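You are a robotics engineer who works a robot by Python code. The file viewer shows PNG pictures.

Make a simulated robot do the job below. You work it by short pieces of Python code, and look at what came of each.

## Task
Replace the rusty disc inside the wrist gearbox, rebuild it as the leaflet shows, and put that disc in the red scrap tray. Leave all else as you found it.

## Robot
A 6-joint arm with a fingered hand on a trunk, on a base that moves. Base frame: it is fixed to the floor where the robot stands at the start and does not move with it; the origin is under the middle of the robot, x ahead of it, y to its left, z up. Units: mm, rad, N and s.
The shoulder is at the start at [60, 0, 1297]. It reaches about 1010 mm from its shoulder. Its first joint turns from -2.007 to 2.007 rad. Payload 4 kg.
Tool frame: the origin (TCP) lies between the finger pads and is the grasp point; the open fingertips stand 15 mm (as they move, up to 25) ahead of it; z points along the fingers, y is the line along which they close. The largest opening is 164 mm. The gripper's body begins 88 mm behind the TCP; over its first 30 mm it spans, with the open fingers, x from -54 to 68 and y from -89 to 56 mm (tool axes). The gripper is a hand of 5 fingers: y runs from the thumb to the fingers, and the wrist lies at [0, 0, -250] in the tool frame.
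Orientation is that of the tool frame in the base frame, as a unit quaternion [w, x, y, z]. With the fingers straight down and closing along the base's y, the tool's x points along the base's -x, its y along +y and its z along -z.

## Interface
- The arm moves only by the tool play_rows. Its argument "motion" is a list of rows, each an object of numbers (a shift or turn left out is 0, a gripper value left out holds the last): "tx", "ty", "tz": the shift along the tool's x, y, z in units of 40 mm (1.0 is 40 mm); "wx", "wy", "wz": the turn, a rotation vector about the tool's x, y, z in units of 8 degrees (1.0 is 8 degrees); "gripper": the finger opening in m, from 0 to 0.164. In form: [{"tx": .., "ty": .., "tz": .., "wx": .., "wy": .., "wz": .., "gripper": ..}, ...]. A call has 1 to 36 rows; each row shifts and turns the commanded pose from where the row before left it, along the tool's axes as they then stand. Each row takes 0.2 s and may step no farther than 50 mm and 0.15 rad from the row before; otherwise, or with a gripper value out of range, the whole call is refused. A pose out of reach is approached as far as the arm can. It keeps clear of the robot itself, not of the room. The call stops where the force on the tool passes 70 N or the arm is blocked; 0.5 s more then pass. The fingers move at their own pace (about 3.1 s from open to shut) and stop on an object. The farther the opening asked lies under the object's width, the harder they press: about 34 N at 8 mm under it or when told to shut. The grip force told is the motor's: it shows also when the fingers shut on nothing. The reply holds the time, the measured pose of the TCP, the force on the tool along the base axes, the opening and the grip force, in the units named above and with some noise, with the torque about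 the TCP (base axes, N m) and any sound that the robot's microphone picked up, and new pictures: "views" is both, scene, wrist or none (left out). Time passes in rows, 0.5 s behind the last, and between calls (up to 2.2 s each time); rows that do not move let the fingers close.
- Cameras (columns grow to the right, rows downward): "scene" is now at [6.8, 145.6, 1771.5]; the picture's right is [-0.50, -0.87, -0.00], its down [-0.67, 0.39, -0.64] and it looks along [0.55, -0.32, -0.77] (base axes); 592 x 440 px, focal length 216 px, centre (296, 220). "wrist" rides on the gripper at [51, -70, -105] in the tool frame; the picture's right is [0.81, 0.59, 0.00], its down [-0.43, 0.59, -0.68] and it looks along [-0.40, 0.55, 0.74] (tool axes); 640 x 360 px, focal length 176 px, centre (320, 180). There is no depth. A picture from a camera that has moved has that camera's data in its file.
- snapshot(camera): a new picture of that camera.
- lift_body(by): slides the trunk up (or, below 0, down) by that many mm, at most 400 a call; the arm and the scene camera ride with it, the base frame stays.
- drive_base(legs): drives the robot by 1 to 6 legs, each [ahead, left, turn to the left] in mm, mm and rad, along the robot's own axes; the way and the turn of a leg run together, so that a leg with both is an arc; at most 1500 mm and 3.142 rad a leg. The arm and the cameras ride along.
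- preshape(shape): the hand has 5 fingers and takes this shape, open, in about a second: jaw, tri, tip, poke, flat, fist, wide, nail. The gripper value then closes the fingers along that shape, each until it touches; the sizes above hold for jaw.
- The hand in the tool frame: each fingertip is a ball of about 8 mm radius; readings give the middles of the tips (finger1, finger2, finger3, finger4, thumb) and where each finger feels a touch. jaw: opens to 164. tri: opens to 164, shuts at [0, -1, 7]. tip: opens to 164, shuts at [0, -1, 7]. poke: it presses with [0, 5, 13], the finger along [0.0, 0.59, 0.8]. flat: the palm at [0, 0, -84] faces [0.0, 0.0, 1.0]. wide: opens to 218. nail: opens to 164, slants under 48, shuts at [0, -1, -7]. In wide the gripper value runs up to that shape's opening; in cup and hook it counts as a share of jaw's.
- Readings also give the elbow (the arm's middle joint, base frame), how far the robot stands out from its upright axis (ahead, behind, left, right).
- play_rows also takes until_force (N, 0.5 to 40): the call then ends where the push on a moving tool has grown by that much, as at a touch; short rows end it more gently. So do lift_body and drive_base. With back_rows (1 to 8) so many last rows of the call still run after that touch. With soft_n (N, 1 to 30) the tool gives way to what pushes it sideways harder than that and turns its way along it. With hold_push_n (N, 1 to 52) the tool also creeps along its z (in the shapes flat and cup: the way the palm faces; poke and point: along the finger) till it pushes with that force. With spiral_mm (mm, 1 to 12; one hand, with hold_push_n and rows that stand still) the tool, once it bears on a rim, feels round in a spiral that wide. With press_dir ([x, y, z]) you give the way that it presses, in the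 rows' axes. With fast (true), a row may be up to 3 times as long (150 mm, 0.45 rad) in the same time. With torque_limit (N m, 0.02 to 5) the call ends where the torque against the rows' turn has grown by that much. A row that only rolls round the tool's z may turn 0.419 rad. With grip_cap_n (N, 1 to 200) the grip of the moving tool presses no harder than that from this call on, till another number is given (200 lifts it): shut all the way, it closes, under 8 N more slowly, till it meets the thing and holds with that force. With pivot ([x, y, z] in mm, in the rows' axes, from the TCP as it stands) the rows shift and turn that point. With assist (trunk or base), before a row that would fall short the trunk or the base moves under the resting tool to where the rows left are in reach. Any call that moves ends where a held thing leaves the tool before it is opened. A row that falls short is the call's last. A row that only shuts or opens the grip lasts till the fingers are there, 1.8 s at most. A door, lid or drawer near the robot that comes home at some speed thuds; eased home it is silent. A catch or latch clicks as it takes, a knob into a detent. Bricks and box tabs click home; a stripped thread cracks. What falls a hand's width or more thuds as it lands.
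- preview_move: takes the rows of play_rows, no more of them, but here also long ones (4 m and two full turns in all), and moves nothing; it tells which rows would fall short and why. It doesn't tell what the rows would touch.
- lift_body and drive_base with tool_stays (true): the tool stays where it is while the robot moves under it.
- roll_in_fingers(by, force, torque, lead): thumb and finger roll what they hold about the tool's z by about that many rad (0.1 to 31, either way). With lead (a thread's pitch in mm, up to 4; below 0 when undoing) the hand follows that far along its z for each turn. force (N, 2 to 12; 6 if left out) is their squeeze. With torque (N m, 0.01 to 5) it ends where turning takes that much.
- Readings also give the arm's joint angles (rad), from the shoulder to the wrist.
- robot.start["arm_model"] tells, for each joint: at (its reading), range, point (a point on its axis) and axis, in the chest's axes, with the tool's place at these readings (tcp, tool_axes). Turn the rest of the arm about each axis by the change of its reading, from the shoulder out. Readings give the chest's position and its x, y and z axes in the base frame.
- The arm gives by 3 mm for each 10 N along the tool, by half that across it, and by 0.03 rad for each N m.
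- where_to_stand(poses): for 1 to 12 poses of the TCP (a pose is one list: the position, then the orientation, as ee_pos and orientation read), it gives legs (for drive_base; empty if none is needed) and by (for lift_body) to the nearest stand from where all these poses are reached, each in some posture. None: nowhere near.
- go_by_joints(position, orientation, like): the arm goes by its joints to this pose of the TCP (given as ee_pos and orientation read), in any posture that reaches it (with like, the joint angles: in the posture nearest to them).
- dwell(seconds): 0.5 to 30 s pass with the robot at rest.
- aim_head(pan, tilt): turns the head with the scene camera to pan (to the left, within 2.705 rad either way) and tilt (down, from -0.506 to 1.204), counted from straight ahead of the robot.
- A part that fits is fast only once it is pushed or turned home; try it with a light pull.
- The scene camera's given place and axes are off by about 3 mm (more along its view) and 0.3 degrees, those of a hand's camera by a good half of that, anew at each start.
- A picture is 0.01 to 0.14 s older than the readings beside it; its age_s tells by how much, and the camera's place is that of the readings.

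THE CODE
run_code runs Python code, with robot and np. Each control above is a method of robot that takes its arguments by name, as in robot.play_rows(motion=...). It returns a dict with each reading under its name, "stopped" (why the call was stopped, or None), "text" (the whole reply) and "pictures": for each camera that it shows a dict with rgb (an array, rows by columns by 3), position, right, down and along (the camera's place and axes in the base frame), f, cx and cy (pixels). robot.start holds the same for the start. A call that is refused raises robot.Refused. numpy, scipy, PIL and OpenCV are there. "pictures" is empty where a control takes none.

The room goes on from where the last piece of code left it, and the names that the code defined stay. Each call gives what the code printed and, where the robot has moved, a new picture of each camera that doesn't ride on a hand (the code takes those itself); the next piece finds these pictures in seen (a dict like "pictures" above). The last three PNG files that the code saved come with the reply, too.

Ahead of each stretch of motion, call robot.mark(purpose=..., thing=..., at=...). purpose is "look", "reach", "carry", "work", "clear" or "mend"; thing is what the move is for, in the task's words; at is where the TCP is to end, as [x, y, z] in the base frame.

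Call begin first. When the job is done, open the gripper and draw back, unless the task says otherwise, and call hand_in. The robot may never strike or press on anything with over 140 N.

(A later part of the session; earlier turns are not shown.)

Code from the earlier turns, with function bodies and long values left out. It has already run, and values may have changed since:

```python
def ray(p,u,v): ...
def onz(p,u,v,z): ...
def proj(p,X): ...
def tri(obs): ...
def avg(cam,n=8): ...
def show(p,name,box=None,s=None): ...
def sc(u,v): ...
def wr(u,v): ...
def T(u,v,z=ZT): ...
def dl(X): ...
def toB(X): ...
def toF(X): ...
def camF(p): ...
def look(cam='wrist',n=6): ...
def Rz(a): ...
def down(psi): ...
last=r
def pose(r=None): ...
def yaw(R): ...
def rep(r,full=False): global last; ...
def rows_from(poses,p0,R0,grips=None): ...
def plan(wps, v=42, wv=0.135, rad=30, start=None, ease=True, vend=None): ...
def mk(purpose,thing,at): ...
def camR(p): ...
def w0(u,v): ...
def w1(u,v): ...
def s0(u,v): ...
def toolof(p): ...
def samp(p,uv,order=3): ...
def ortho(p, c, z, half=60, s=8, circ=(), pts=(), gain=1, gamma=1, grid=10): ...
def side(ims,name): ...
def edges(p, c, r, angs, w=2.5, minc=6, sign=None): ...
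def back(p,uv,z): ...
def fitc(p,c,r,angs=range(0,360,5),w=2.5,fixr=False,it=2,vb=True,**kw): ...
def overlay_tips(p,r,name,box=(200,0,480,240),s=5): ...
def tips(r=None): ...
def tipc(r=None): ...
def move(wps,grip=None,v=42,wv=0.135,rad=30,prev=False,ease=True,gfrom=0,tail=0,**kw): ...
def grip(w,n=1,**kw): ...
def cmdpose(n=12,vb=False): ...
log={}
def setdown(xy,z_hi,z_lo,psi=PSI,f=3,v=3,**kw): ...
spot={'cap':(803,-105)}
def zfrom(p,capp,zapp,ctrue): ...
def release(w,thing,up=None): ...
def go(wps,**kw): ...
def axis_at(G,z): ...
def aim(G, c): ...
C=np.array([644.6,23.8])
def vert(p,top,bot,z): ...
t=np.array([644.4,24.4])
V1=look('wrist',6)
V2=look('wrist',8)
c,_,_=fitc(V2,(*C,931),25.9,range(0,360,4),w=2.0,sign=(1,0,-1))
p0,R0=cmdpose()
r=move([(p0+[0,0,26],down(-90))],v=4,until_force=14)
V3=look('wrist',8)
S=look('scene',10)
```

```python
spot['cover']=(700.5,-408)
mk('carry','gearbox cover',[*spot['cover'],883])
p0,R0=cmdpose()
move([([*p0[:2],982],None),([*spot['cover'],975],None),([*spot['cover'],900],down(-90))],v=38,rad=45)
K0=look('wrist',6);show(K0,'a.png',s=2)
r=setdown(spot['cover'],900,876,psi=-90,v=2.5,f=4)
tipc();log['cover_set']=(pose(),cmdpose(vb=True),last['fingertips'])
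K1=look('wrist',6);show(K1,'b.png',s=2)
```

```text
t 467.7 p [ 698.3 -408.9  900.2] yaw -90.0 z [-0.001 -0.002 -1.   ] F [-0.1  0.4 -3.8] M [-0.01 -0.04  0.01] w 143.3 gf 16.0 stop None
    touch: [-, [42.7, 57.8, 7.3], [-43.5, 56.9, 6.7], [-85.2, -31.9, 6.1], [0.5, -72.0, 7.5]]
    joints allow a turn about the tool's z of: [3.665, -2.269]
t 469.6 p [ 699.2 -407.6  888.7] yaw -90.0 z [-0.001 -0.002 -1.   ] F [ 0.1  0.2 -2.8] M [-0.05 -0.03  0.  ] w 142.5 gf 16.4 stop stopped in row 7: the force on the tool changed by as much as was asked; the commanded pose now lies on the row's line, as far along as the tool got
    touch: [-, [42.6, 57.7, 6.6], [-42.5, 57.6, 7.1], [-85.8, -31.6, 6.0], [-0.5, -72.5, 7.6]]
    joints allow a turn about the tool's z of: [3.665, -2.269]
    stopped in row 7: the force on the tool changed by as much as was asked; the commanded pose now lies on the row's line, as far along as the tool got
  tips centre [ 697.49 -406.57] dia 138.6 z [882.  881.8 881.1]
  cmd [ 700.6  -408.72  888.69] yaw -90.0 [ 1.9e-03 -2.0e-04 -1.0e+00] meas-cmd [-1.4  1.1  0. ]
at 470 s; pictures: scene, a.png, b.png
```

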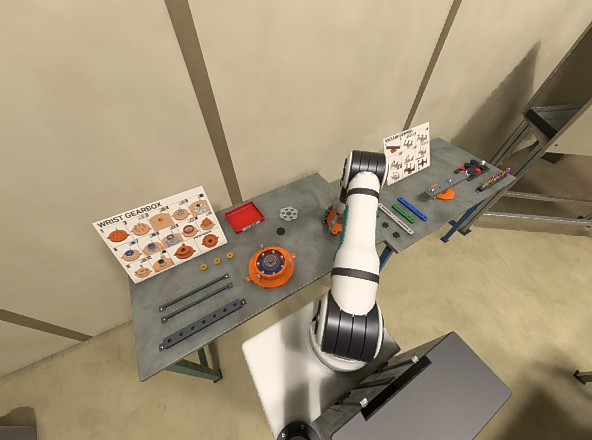

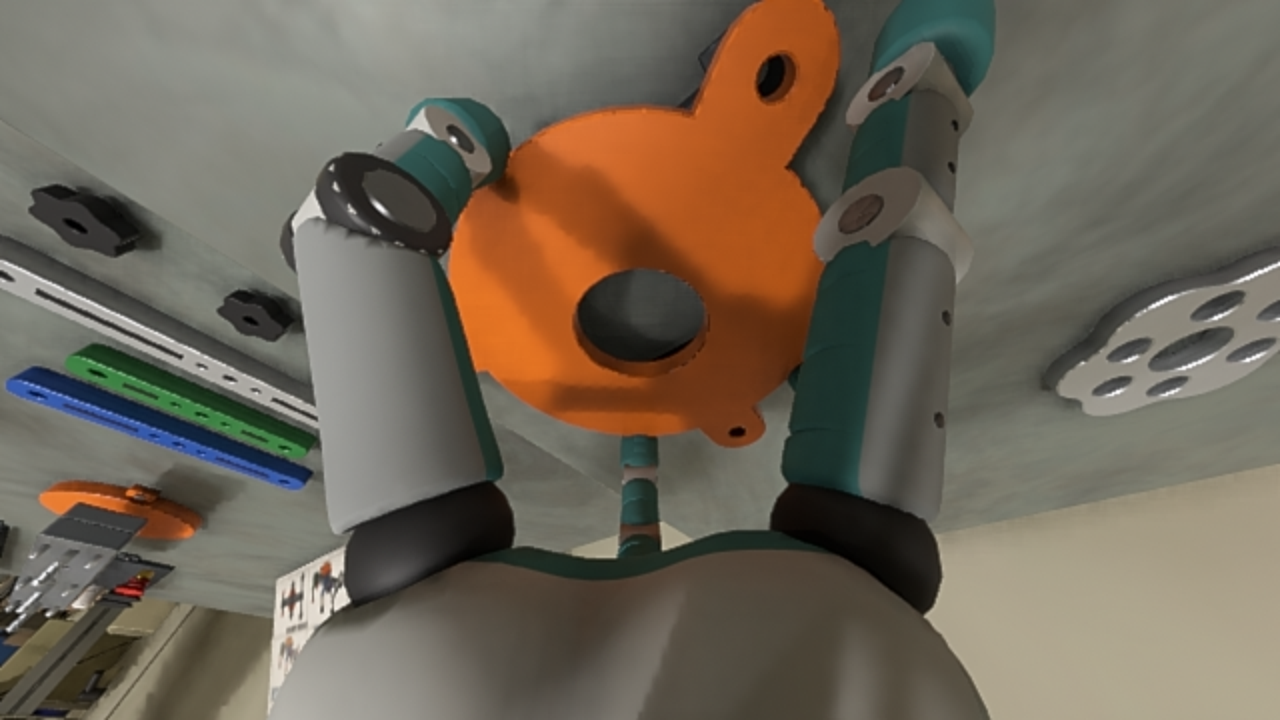

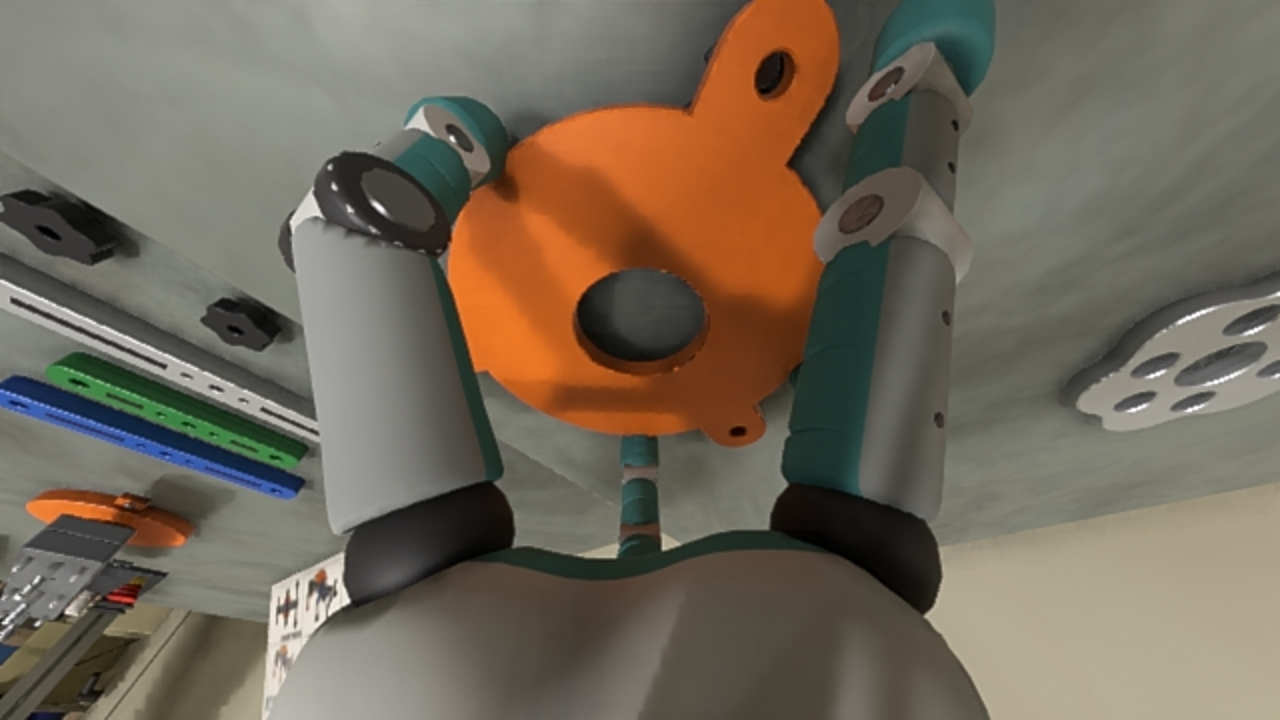

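```python
p0,R0=cmdpose()
r=move([(p0+[0,0,-1.5],down(-90))],v=1,ease=False,tail=3)
K2=look('wrist',6)
side([ortho(K0,(700,-408),900.2-3,110,3.3),ortho(K2,(700,-408),pose()[0][2]-3,110,3.3)],'a.png')
```

```text
t 470.8 p [ 699.7 -407.3  888.3] yaw -90.1 z [-0.003 -0.005 -1.   ] F [-1.2 -0.3  0.7] M [-0.11 -0.04  0.01] w 143.2 gf 16.3 stop None
    mean force: [-1.37, 0.3, -0.78]
    touch: [-, [42.6, 56.5, 6.6], [-41.8, 57.9, 6.6], [-84.5, -32.6, 4.6], [-0.2, -73.3, 5.5]]
    joints allow a turn about the tool's z of: [3.665, -2.269]
at 471 s; pictures: scene, a.png
```

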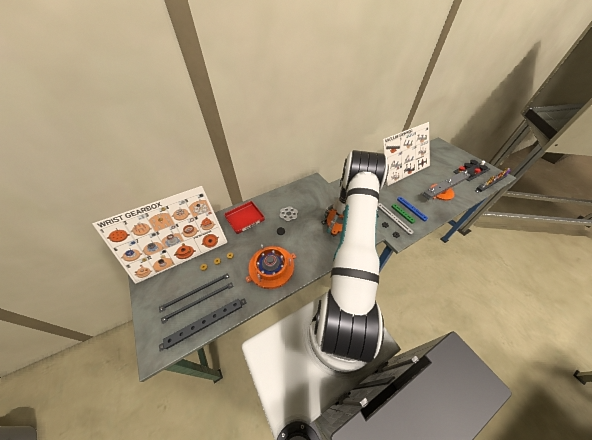

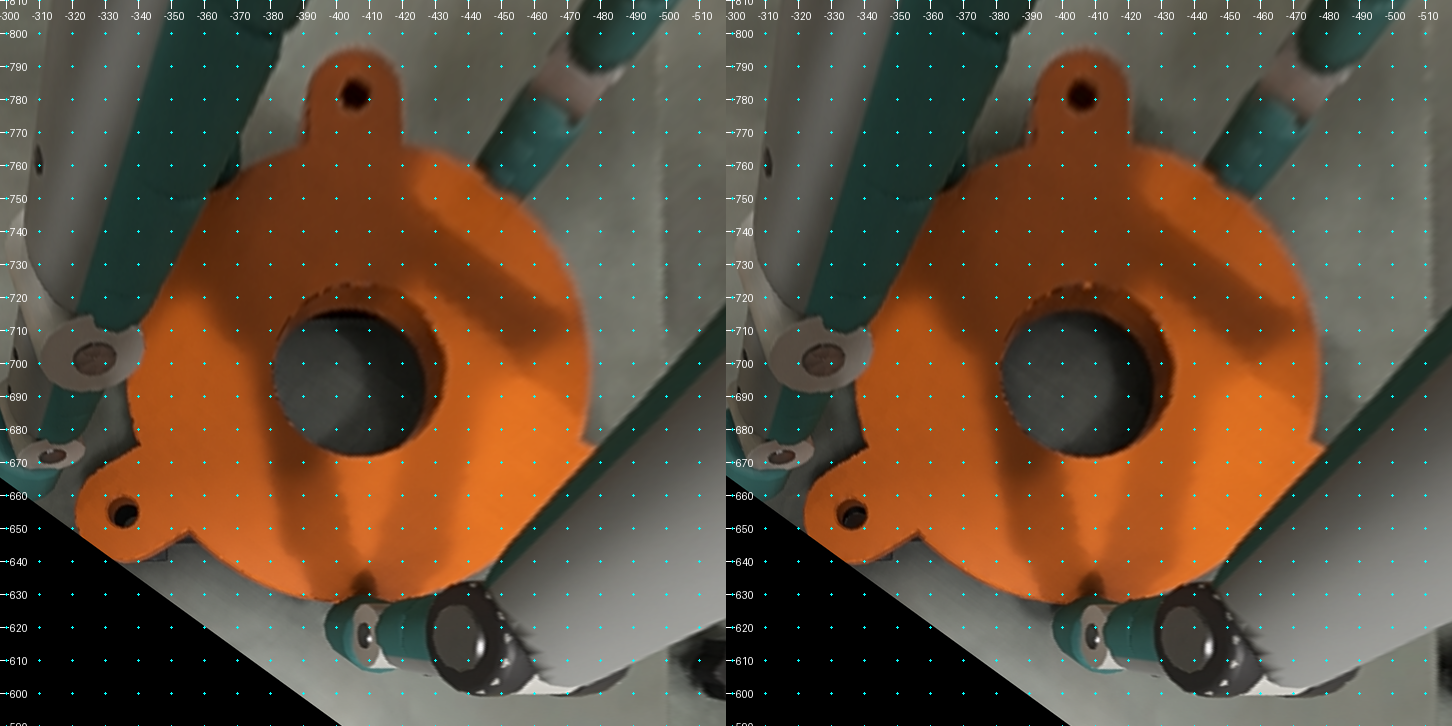

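```python
log['cover_set']=(pose(),cmdpose(vb=True),last['fingertips'])
release(160,'gearbox cover')
log['cover_rel']=look('wrist',6)
mk('reach','housing ring',[*C,965])
go([([*spot['cover'],985],None),([*C,995],down(-90)),([*C,965],down(-90))],v=40,rad=50)
V0=look('wrist',10);show(V0,'b.png',s=2)
side([ortho(V0,C,923,90,5.5)],'c.png')
show(V0,'a.png',(225,20,425,210),6)
```

```text
cmd [ 700.61 -408.68  887.05] yaw -90.0 [ 0.0018 -0.0015 -1.    ] meas-cmd [-1.   1.3  1.3]
t 472.6 p [ 699.5 -408.7  887.2] yaw -90.1 z [-0.001 -0.002 -1.   ] F [-1.1 -0.1 -0.2] M [ 0.02 -0.03  0.02] w 160.7 gf 0.1 stop None
    mean force: [0.02, 0.02, 0.48]
    joints allow a turn about the tool's z of: [3.665, -2.269]
  tips centre [ 699.82 -408.78] dia 160.2 z [879.6 880.5 880.6]
t 476.9 p [646.   23.  966.5] yaw -90.1 z [-0.001 -0.002 -1.   ] F [-0.3  0.5 -0.1] M [ 0.04 -0.02  0.01] w 160.7 gf 0.1 stop None
    joints allow a turn about the tool's z of: [2.967, -2.967]
at 477 s; pictures: scene, b.png, c.png, a.png
```

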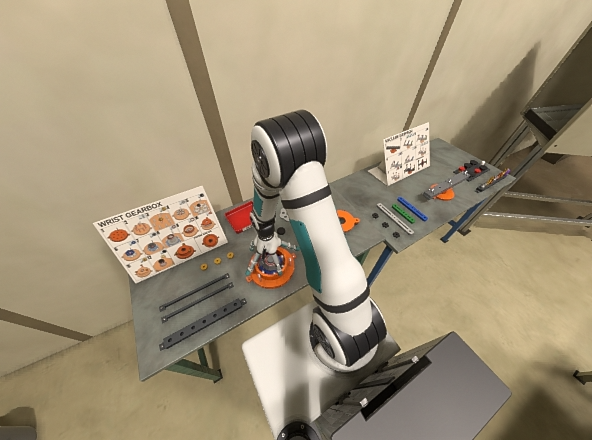

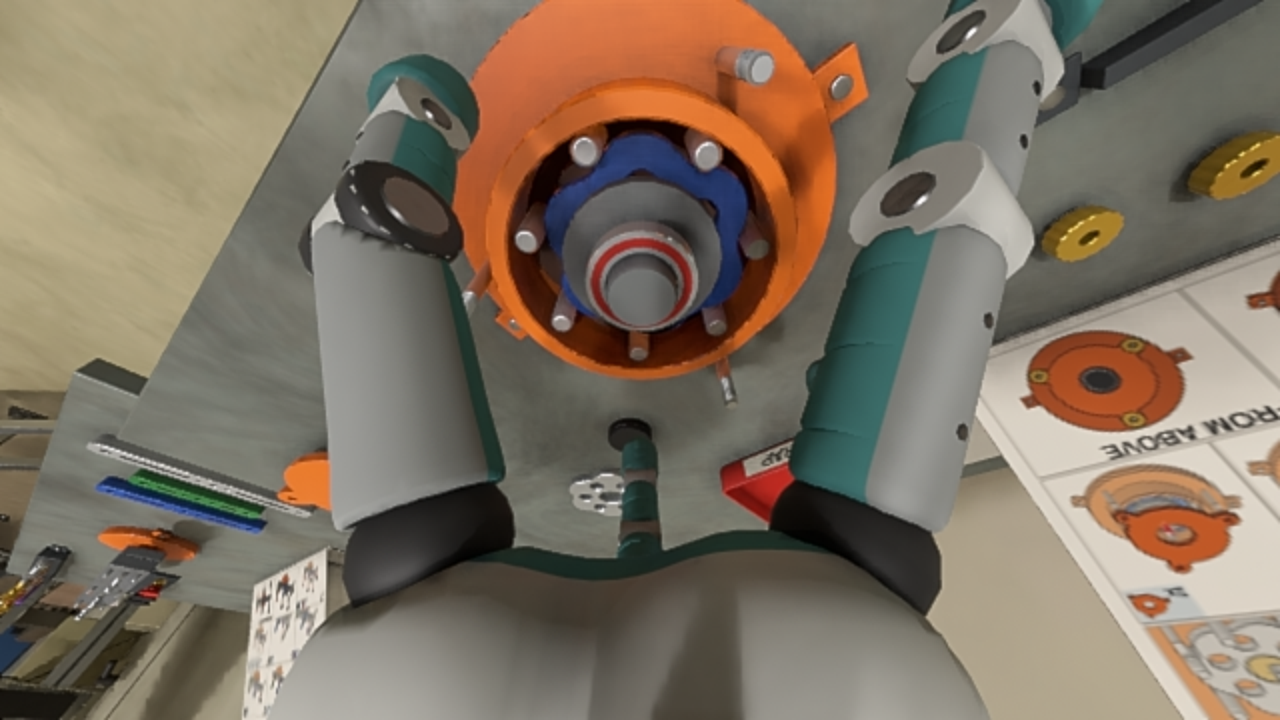

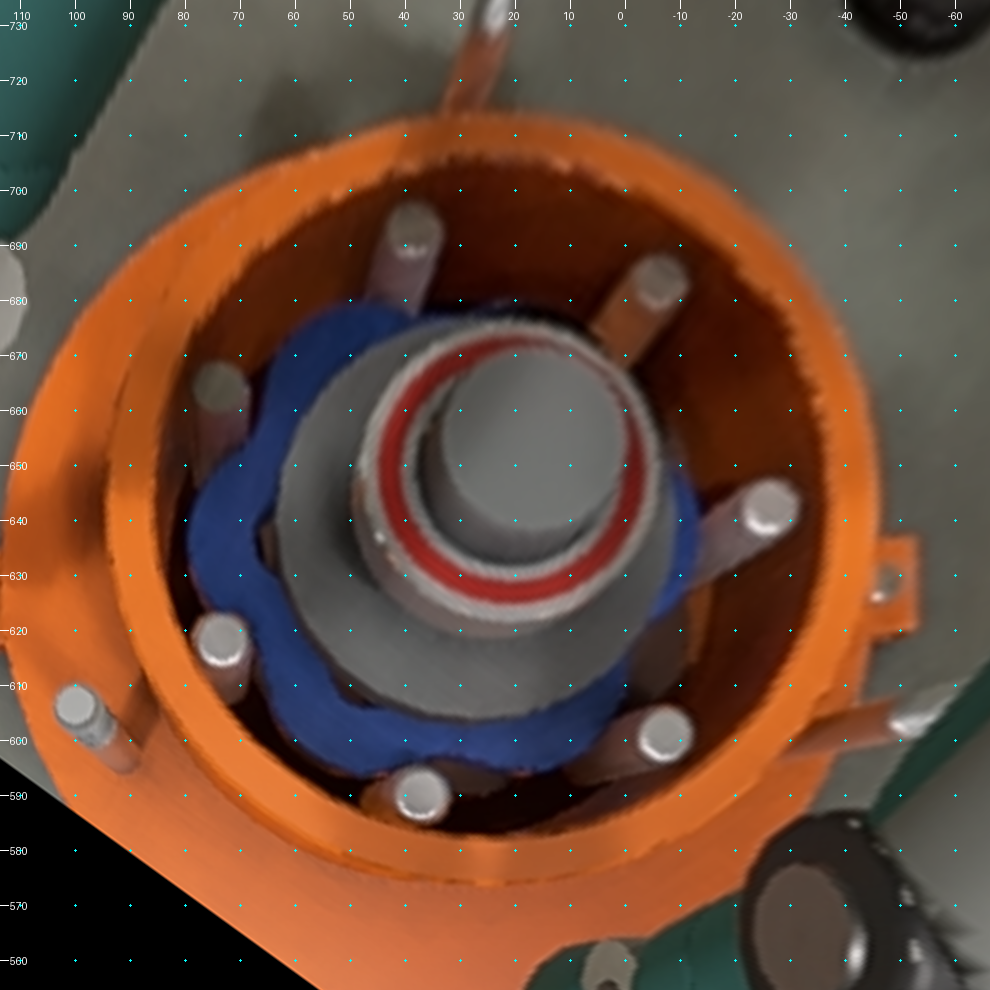

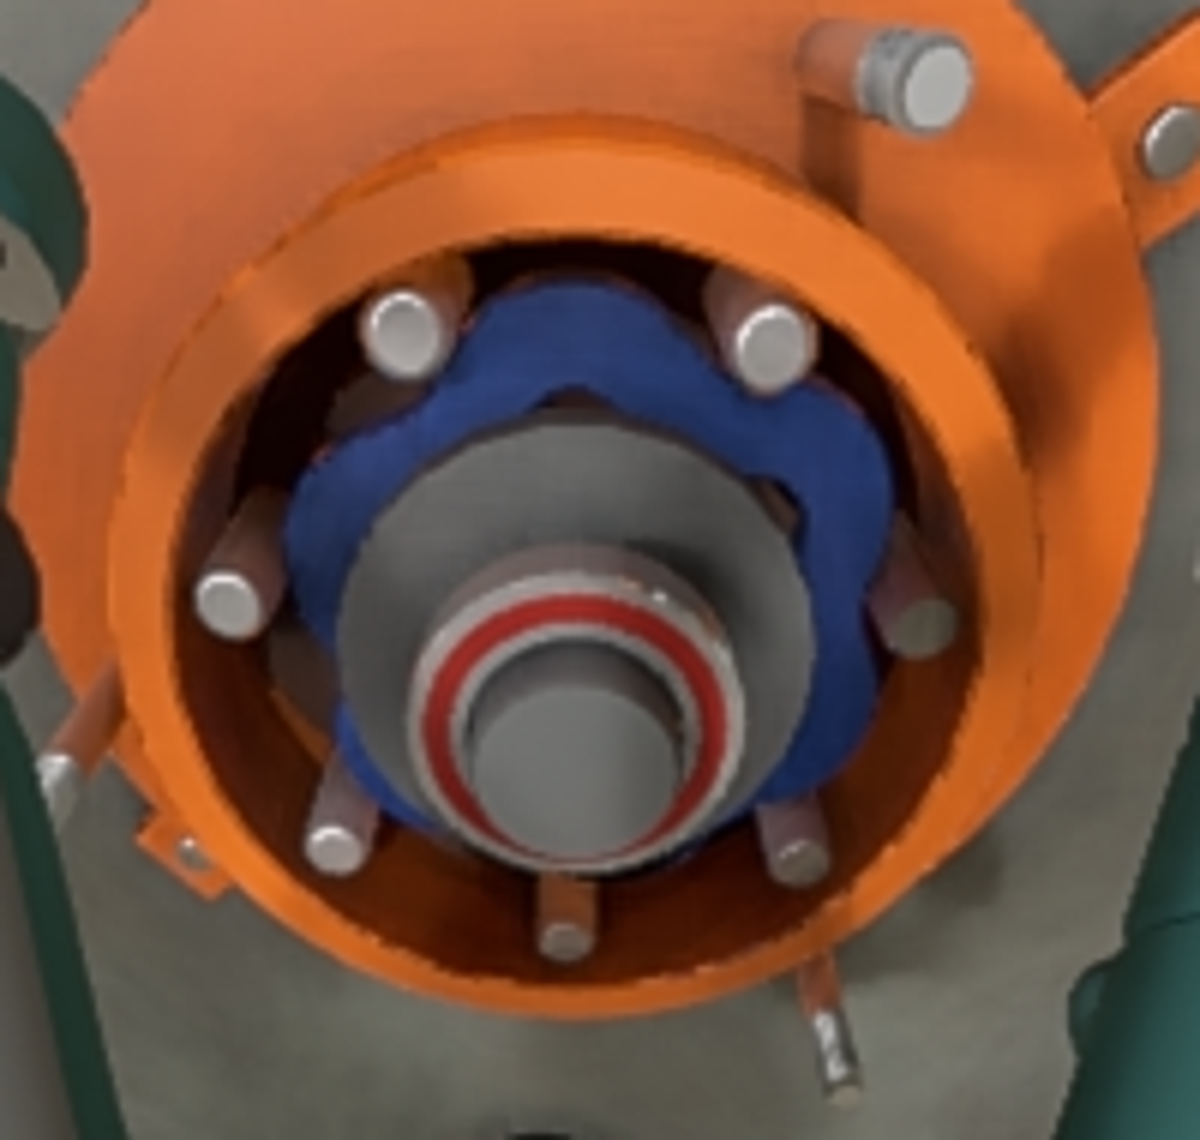

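```python
log['inside0']=V0
c,_,_=fitc(V0,(*C,923),70.3,list(range(-100,50,3)),w=2.5);t=aim(V0,c)
c2,_,_=fitc(V0,(*C,923),61.6,list(range(0,360,3)),w=2.5,sign=(1,0,0))
t=np.array([644.0,24.6])
mk('reach','housing ring',[*t,921])
move([([*t,921],down(-90))],v=14,grip=152,until_force=5)
V1=look('wrist',8);log['inside1']=V1
r=grip(132,3,grip_cap_n=16)
V2=look('wrist',8);show(V2,'a.png',(200,20,440,240),5)
c2,_,_=fitc(V2,(*C,923),61.6,list(range(0,360,3)),w=2.5,sign=(1,0,0));aim(V2,c2)
log['ring_grip']=(pose(),cmdpose(),last['fingertips'],V2)
p0,R0=cmdpose()
mk('work','housing ring',p0+[0,0,16])
r=move([(p0+[0,0,16],down(-90))],v=3,until_force=16,tail=2)
V3=look('wrist',8);show(V3,'b.png',(200,20,440,240),5);tipc()
```

```text
circle [643.5   24.72 923.  ] r 70.73 n 50 med res 0.23 inl 39
  off [-3.34  3.02] aim [641.2   26.48] camz-cmdz 1.5
circle [643.82  24.52 923.  ] r 61.18 n 120 med res 0.15 inl 84
t 479.2 p [645.2  23.4 921.7] yaw -90.1 z [-0.001 -0.002 -1.   ] F [ 0.3  0.6 -0.6] M [ 0.01 -0.02  0.  ] w 150.9 gf 0.0 stop None
    joints allow a turn about the tool's z of: [2.967, -2.967]
t 480.9 p [645.4  23.4 921.7] yaw -90.1 z [-0.004 -0.002 -1.   ] F [ 1.1 -0.   0. ] M [ 0.01  0.06 -0.06] w 137.7 gf 16.3 stop None
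    mean force: [0.55, -0.03, 0.22]
    touch: [-, [41.3, 57.2, 7.1], [-41.7, 56.7, 7.4], -, [-1.2, -72.1, 5.0]]
    joints allow a turn about the tool's z of: [2.967, -2.967]
  tips centre [645.24  23.86] dia 137.0 z [914.7 915.1 914.9]
circle [640.96  25.   923.  ] r 60.40 n 120 med res 0.13 inl 87
  off [-3.14  2.2 ] aim [640.94  26.83] camz-cmdz 0.6
t 483.0 p [643.6  24.6 936. ] yaw -90.1 z [ 0.001 -0.003 -1.   ] F [ 0.7 -0.7 -3.8] M [-0.01 -0.07  0.  ] w 141.4 gf 16.5 stop None
    mean force: [1.16, -0.7, -4.24]
    touch: [-, [41.5, 57.0, 6.9], [-42.3, 56.8, 7.0], -, [-0.7, -72.5, 5.5]]
    joints allow a turn about the tool's z of: [2.967, -2.967]
  tips centre [642.57  24.72] dia 138.0 z [929.  929.7 929.1]
at 483 s; pictures: scene, a.png, b.png
```

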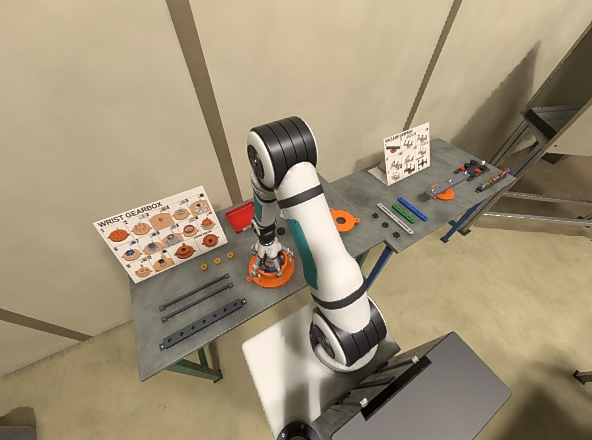

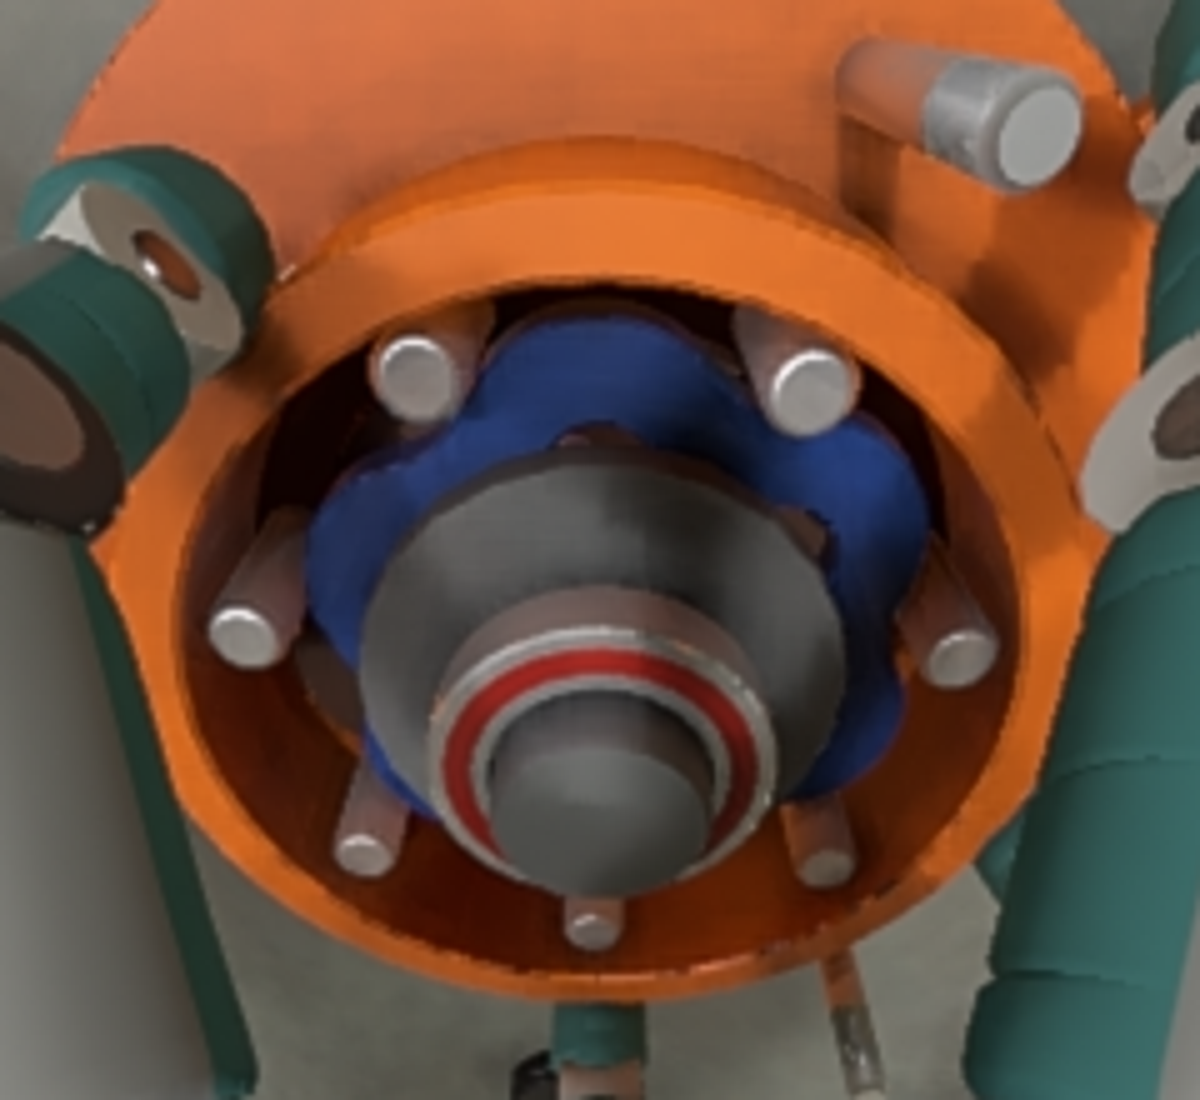

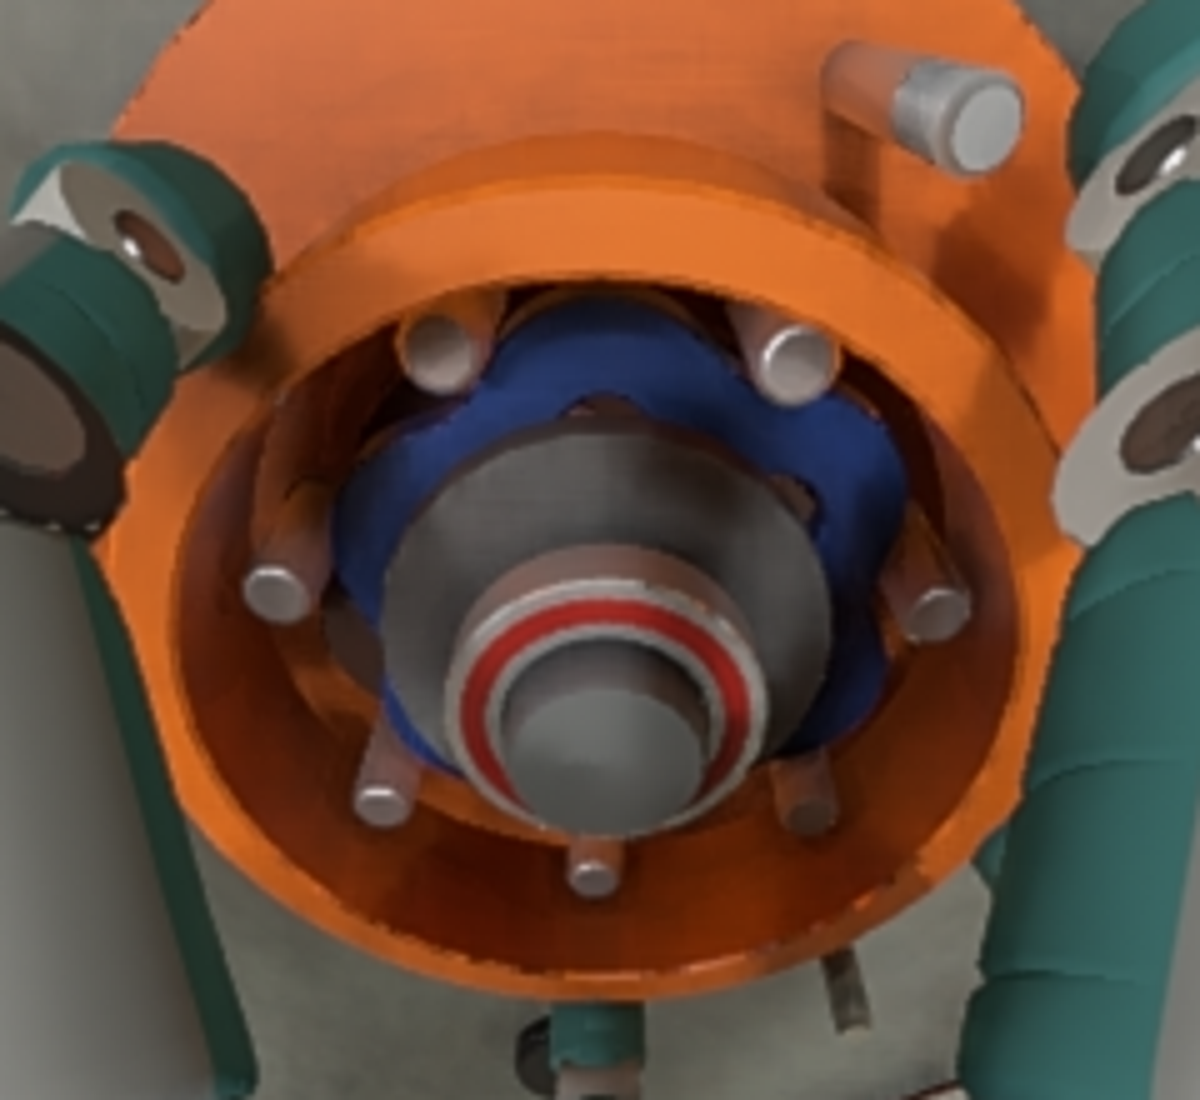

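```python
spot['ring']=(605,-228)
mk('carry','housing ring',[*spot['ring'],900])
p0,R0=cmdpose()
move([([*p0[:2],975],None)],v=12,until_force=10)
assert not last['stopped']
move([([*p0[:2],1010],None),([*spot['ring'],1005],None),([*spot['ring'],914],down(-90))],v=34,rad=25)
K0=look('wrist',6);show(K0,'a.png',s=2)
r=setdown(spot['ring'],914,890,psi=-90,v=2.5,f=6)
tipc();log['ring_set']=(pose(),cmdpose(vb=True),last['fingertips'])
K1=look('wrist',6);show(K1,'b.png',s=2)
```

```text
t 485.0 p [644.7  24.5 975.1] yaw -90.1 z [-0.001 -0.002 -1.   ] F [-0.5  0.8 -3.8] M [-0.01  0.01  0.04] w 141.3 gf 15.9 stop None
    touch: [-, [41.5, 57.1, 6.8], [-41.8, 57.1, 7.4], -, [-1.0, -73.2, 6.5]]
    joints allow a turn about the tool's z of: [2.967, -2.967]
t 488.8 p [ 604.8 -228.1  915.2] yaw -90.1 z [-0.001 -0.002 -1.   ] F [-0.9 -0.  -4.3] M [ 0.01 -0.03  0.01] w 140.9 gf 15.8 stop None
    touch: [-, [41.1, 57.0, 7.3], [-42.6, 56.9, 6.9], -, [-0.8, -72.7, 6.3]]
    joints allow a turn about the tool's z of: [3.491, -2.443]
t 491.0 p [ 605.9 -228.6  899.8] yaw -90.1 z [-0.001 -0.002 -1.   ] F [-0.1 -0.7 -2.4] M [-0.05 -0.04 -0.01] w 140.8 gf 16.1 stop stopped in row 9: the force on the tool changed by as much as was asked; the commanded pose now lies on the row's line, as far along as the tool got
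    touch: [-, [41.7, 55.9, 6.9], [-42.3, 55.6, 7.4], -, [-0.9, -72.5, 6.3]]
    joints allow a turn about the tool's z of: [3.491, -2.443]
    stopped in row 9: the force on the tool changed by as much as was asked; the commanded pose now lies on the row's line, as far along as the tool got
  tips centre [ 604.86 -228.52] dia 138.0 z [892.8 893.3 893. ]
  cmd [ 604.94 -228.02  898.71] yaw -90.0 [-3.e-04 -4.e-04 -1.e+00] meas-cmd [ 0.9 -0.6  1.1]
at 491 s; pictures: scene, a.png, b.png
```

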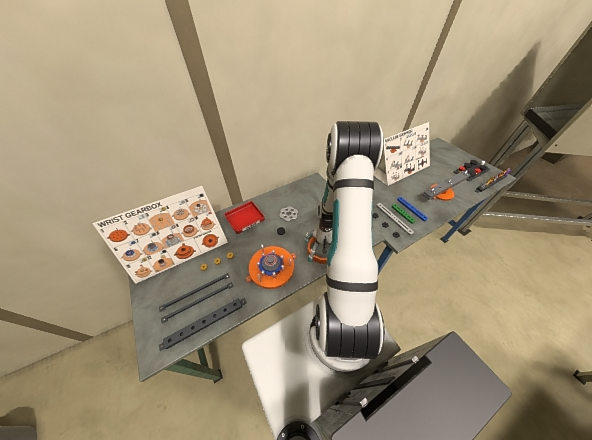

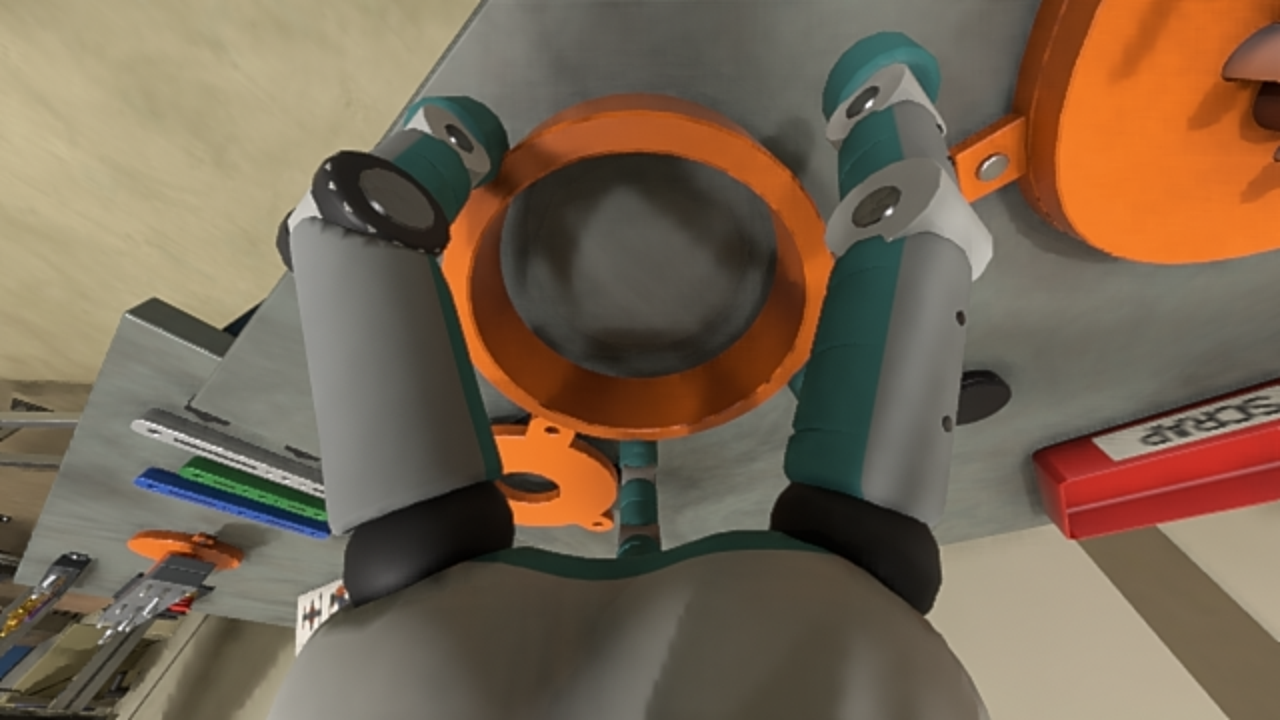

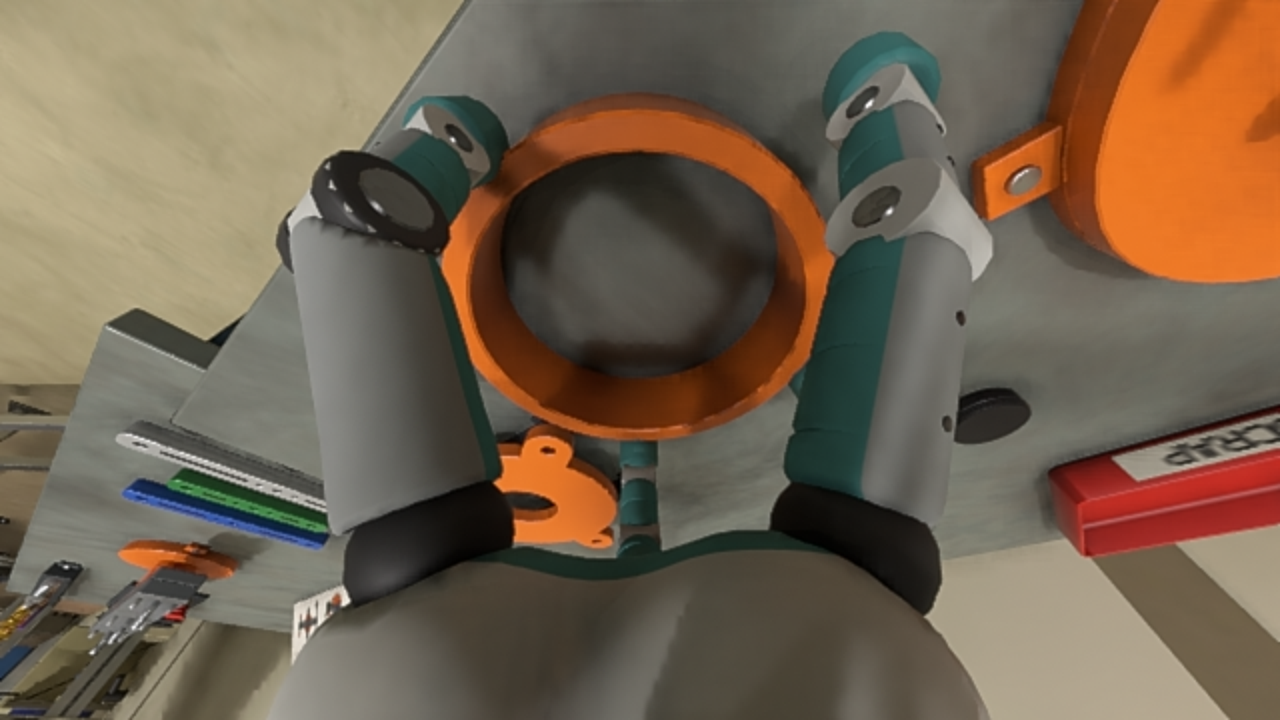

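```python
release(158,'housing ring')
log['ring_rel']=look('wrist',6)
mk('reach','bearing',[*C,965])
go([([*spot['ring'],985],None),([*C,990],down(-90)),([*C,962],down(-90))],v=34,rad=45,grip=72,gfrom=3)
V0=look('wrist',10);show(V0,'a.png',(225,20,425,210),6);log['inside2']=V0
side([ortho(V0,C,930,45,8),ortho(log['inside1'],C,930,45,8)],'c.png')
side([ortho(V0,C,917,70,5.2),ortho(log['inside1'],C,917,70,5.2)],'b.png')
```

```text
t 492.7 p [ 605.7 -227.7  898.7] yaw -90.1 z [-0.001 -0.002 -1.   ] F [-0.9 -0.2  0.1] M [0.01 0.01 0.01] w 157.3 gf 0.1 stop None
    mean force: [-0.15, -0.05, 0.11]
    joints allow a turn about the tool's z of: [3.491, -2.443]
  tips centre [ 606.2 -227.8] dia 157.9 z [893.1 893.1 891.7]
t 495.8 p [644.5  24.3 963. ] yaw -90.0 z [-0.003 -0.005 -1.   ] F [-0.1  0.1 -0.3] M [-0.    0.01  0.03] w 70.9 gf 0.1 stop None
    joints allow a turn about the tool's z of: [2.967, -2.967]
at 496 s; pictures: scene, a.png, c.png, b.png
```

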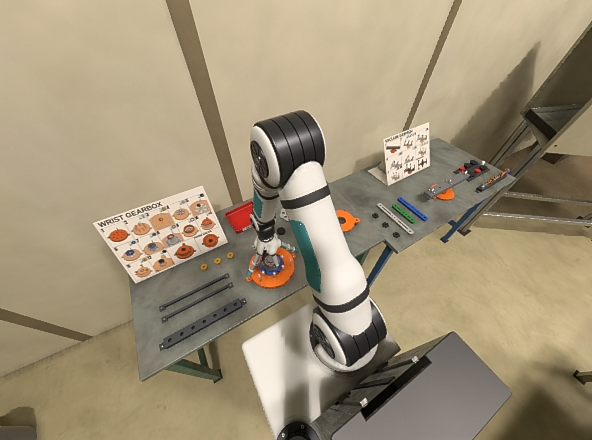

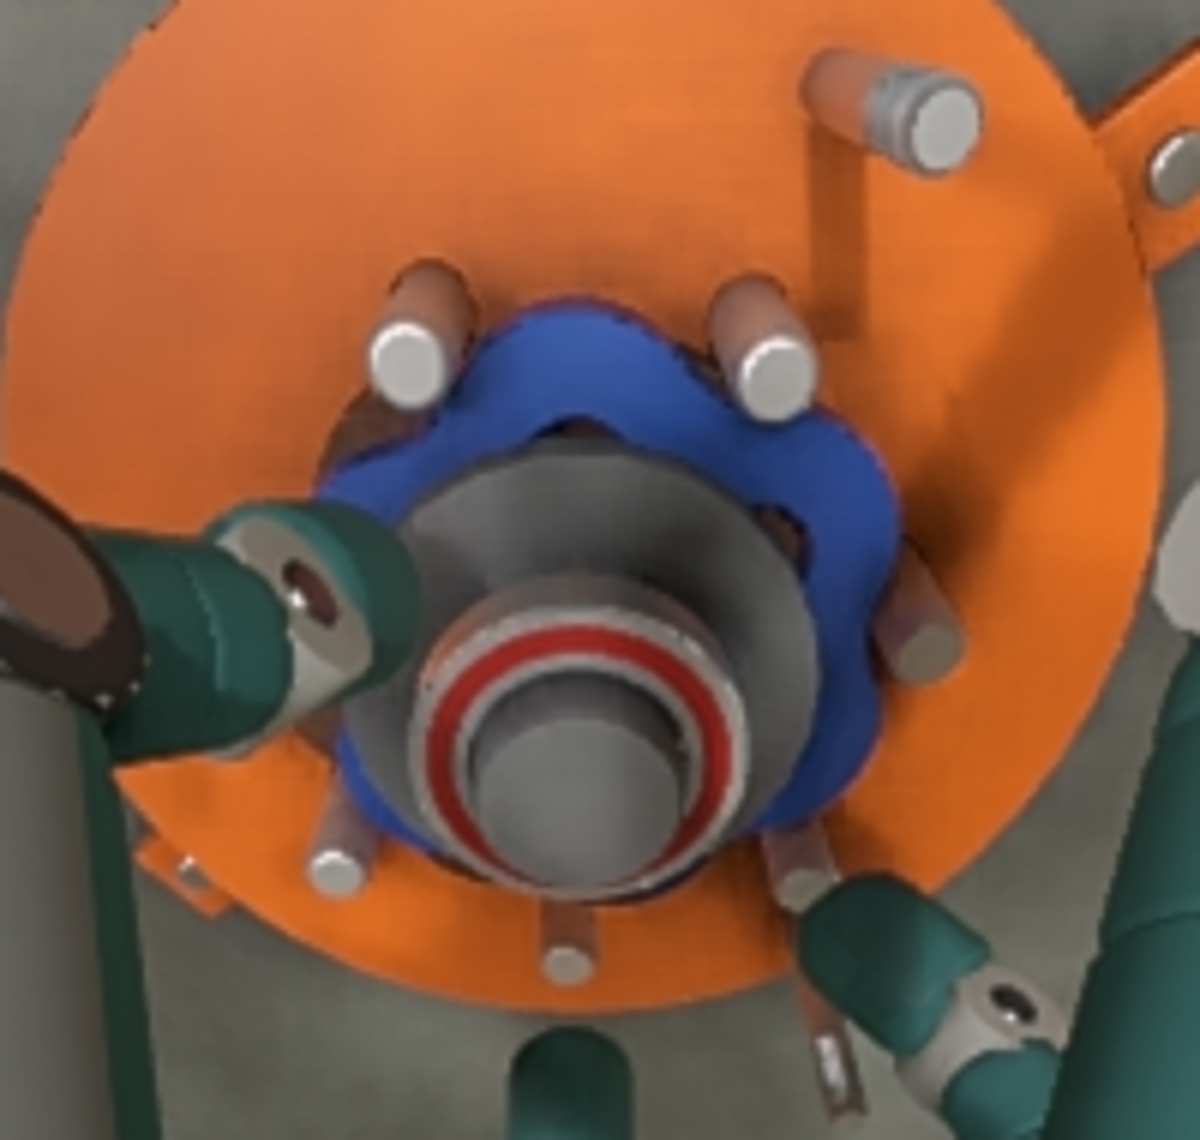

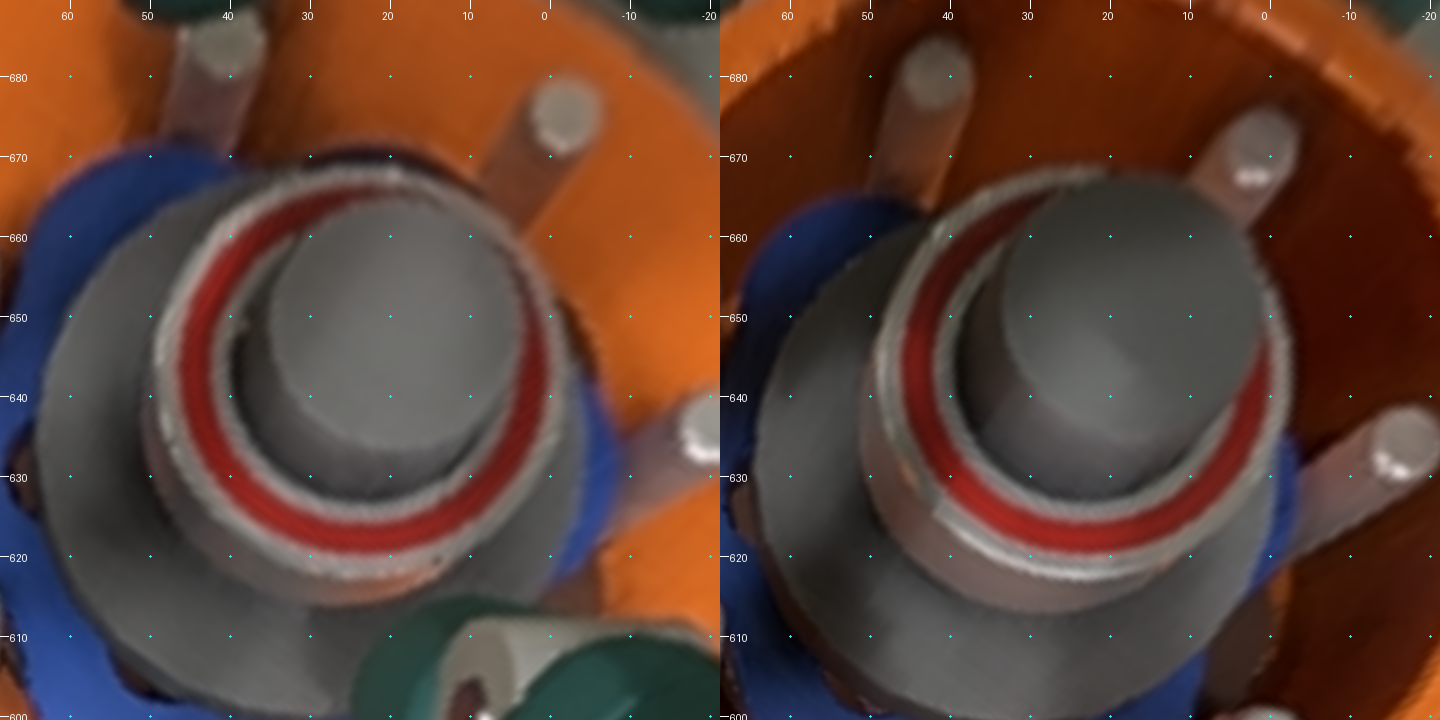

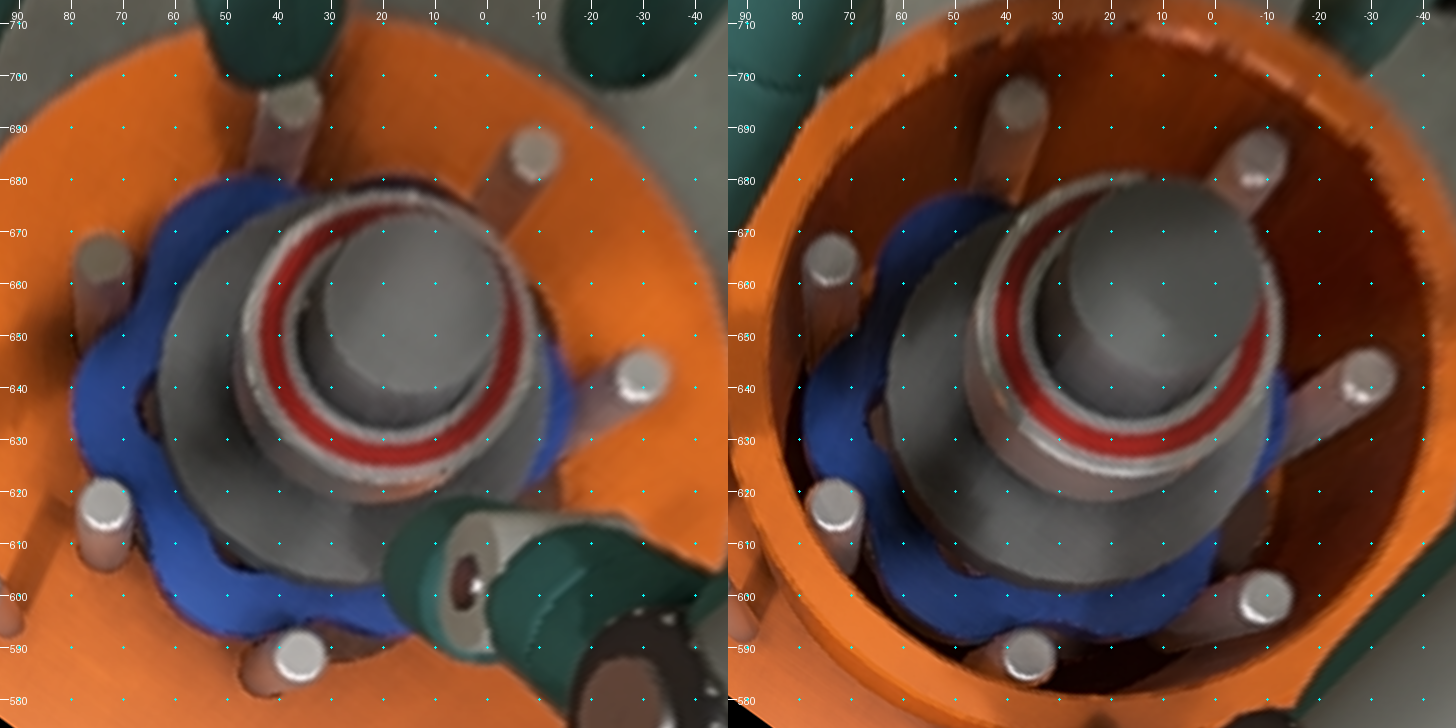

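```python
c,_,_=fitc(V0,(643.3,23.5,930.5),22.8,range(40,320,4),w=1.5,sign=(0,1,1));t=aim(V0,c)
t=np.array([643.8,24.6])
mk('reach','bearing',[*t,932.7])
move([([*t,932.7],down(-90))],v=10,grip=62,until_force=4)
r=grip(42,3,grip_cap_n=16)
V2=look('wrist',8);show(V2,'a.png',(200,20,440,240),5)
c,_,_=fitc(V2,(643.3,23.5,930.5),22.8,range(60,300,4),w=2,sign=(0,1,1));aim(V2,c)
log['bear_grip']=(pose(),cmdpose(),last['fingertips'],V2)
p0,R0=cmdpose()
mk('work','bearing',p0+[0,0,10])
r=move([(p0+[0,0,10],down(-90))],v=2,until_force=20,tail=2)
V3=look('wrist',8);show(V3,'b.png',(200,20,440,240),5);tipc()
```

```text
circle [643.12  23.54 930.5 ] r 23.05 n 70 med res 0.09 inl 69
  off [0.91 0.58] aim [645.8   24.88] camz-cmdz -0.5
t 498.2 p [644.8  24.6 931.6] yaw -90.0 z [-0.001 -0.002 -1.   ] F [-0.3  0.1  0.4] M [ 0.04 -0.01 -0.02] w 60.9 gf 0.0 stop None
    joints allow a turn about the tool's z of: [2.967, -2.967]
t 500.1 p [645.   24.8 931.2] yaw -90.0 z [-0.001 -0.002 -1.   ] F [0.7 0.2 0.2] M [-0.01 -0.    0.  ] w 48.7 gf 15.4 stop None
    mean force: [0.17, -0.07, 0.15]
    touch: [-, [14.6, 21.0, 5.8], [-15.8, 21.9, 5.6], -, [-1.2, -24.7, 6.4]]
    joints allow a turn about the tool's z of: [2.967, -2.967]
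  tips centre [645.84  21.94] dia 46.7 z [924.7 925.2 925.4]
circle [643.76  23.02 930.5 ] r 22.89 n 60 med res 0.07 inl 60
  off [0.02 0.21] aim [643.52  24.77] camz-cmdz -2.1
t 502.1 p [642.7  24.8 943. ] yaw -90.0 z [-0.001 -0.002 -1.   ] F [ 1.   0.2 -1.3] M [ 0.02 -0.01  0.01] w 48.5 gf 16.4 stop None
    mean force: [-0.08, -0.33, -1.16]
    touch: [-, [15.2, 21.1, 6.3], [-16.1, 21.4, 5.7], -, [-1.7, -24.9, 6.3]]
    joints allow a turn about the tool's z of: [2.967, -2.967]
  tips centre [643.61  25.09] dia 46.5 z [936.6 935.4 937.2]
at 502 s; pictures: scene, a.png, b.png
```

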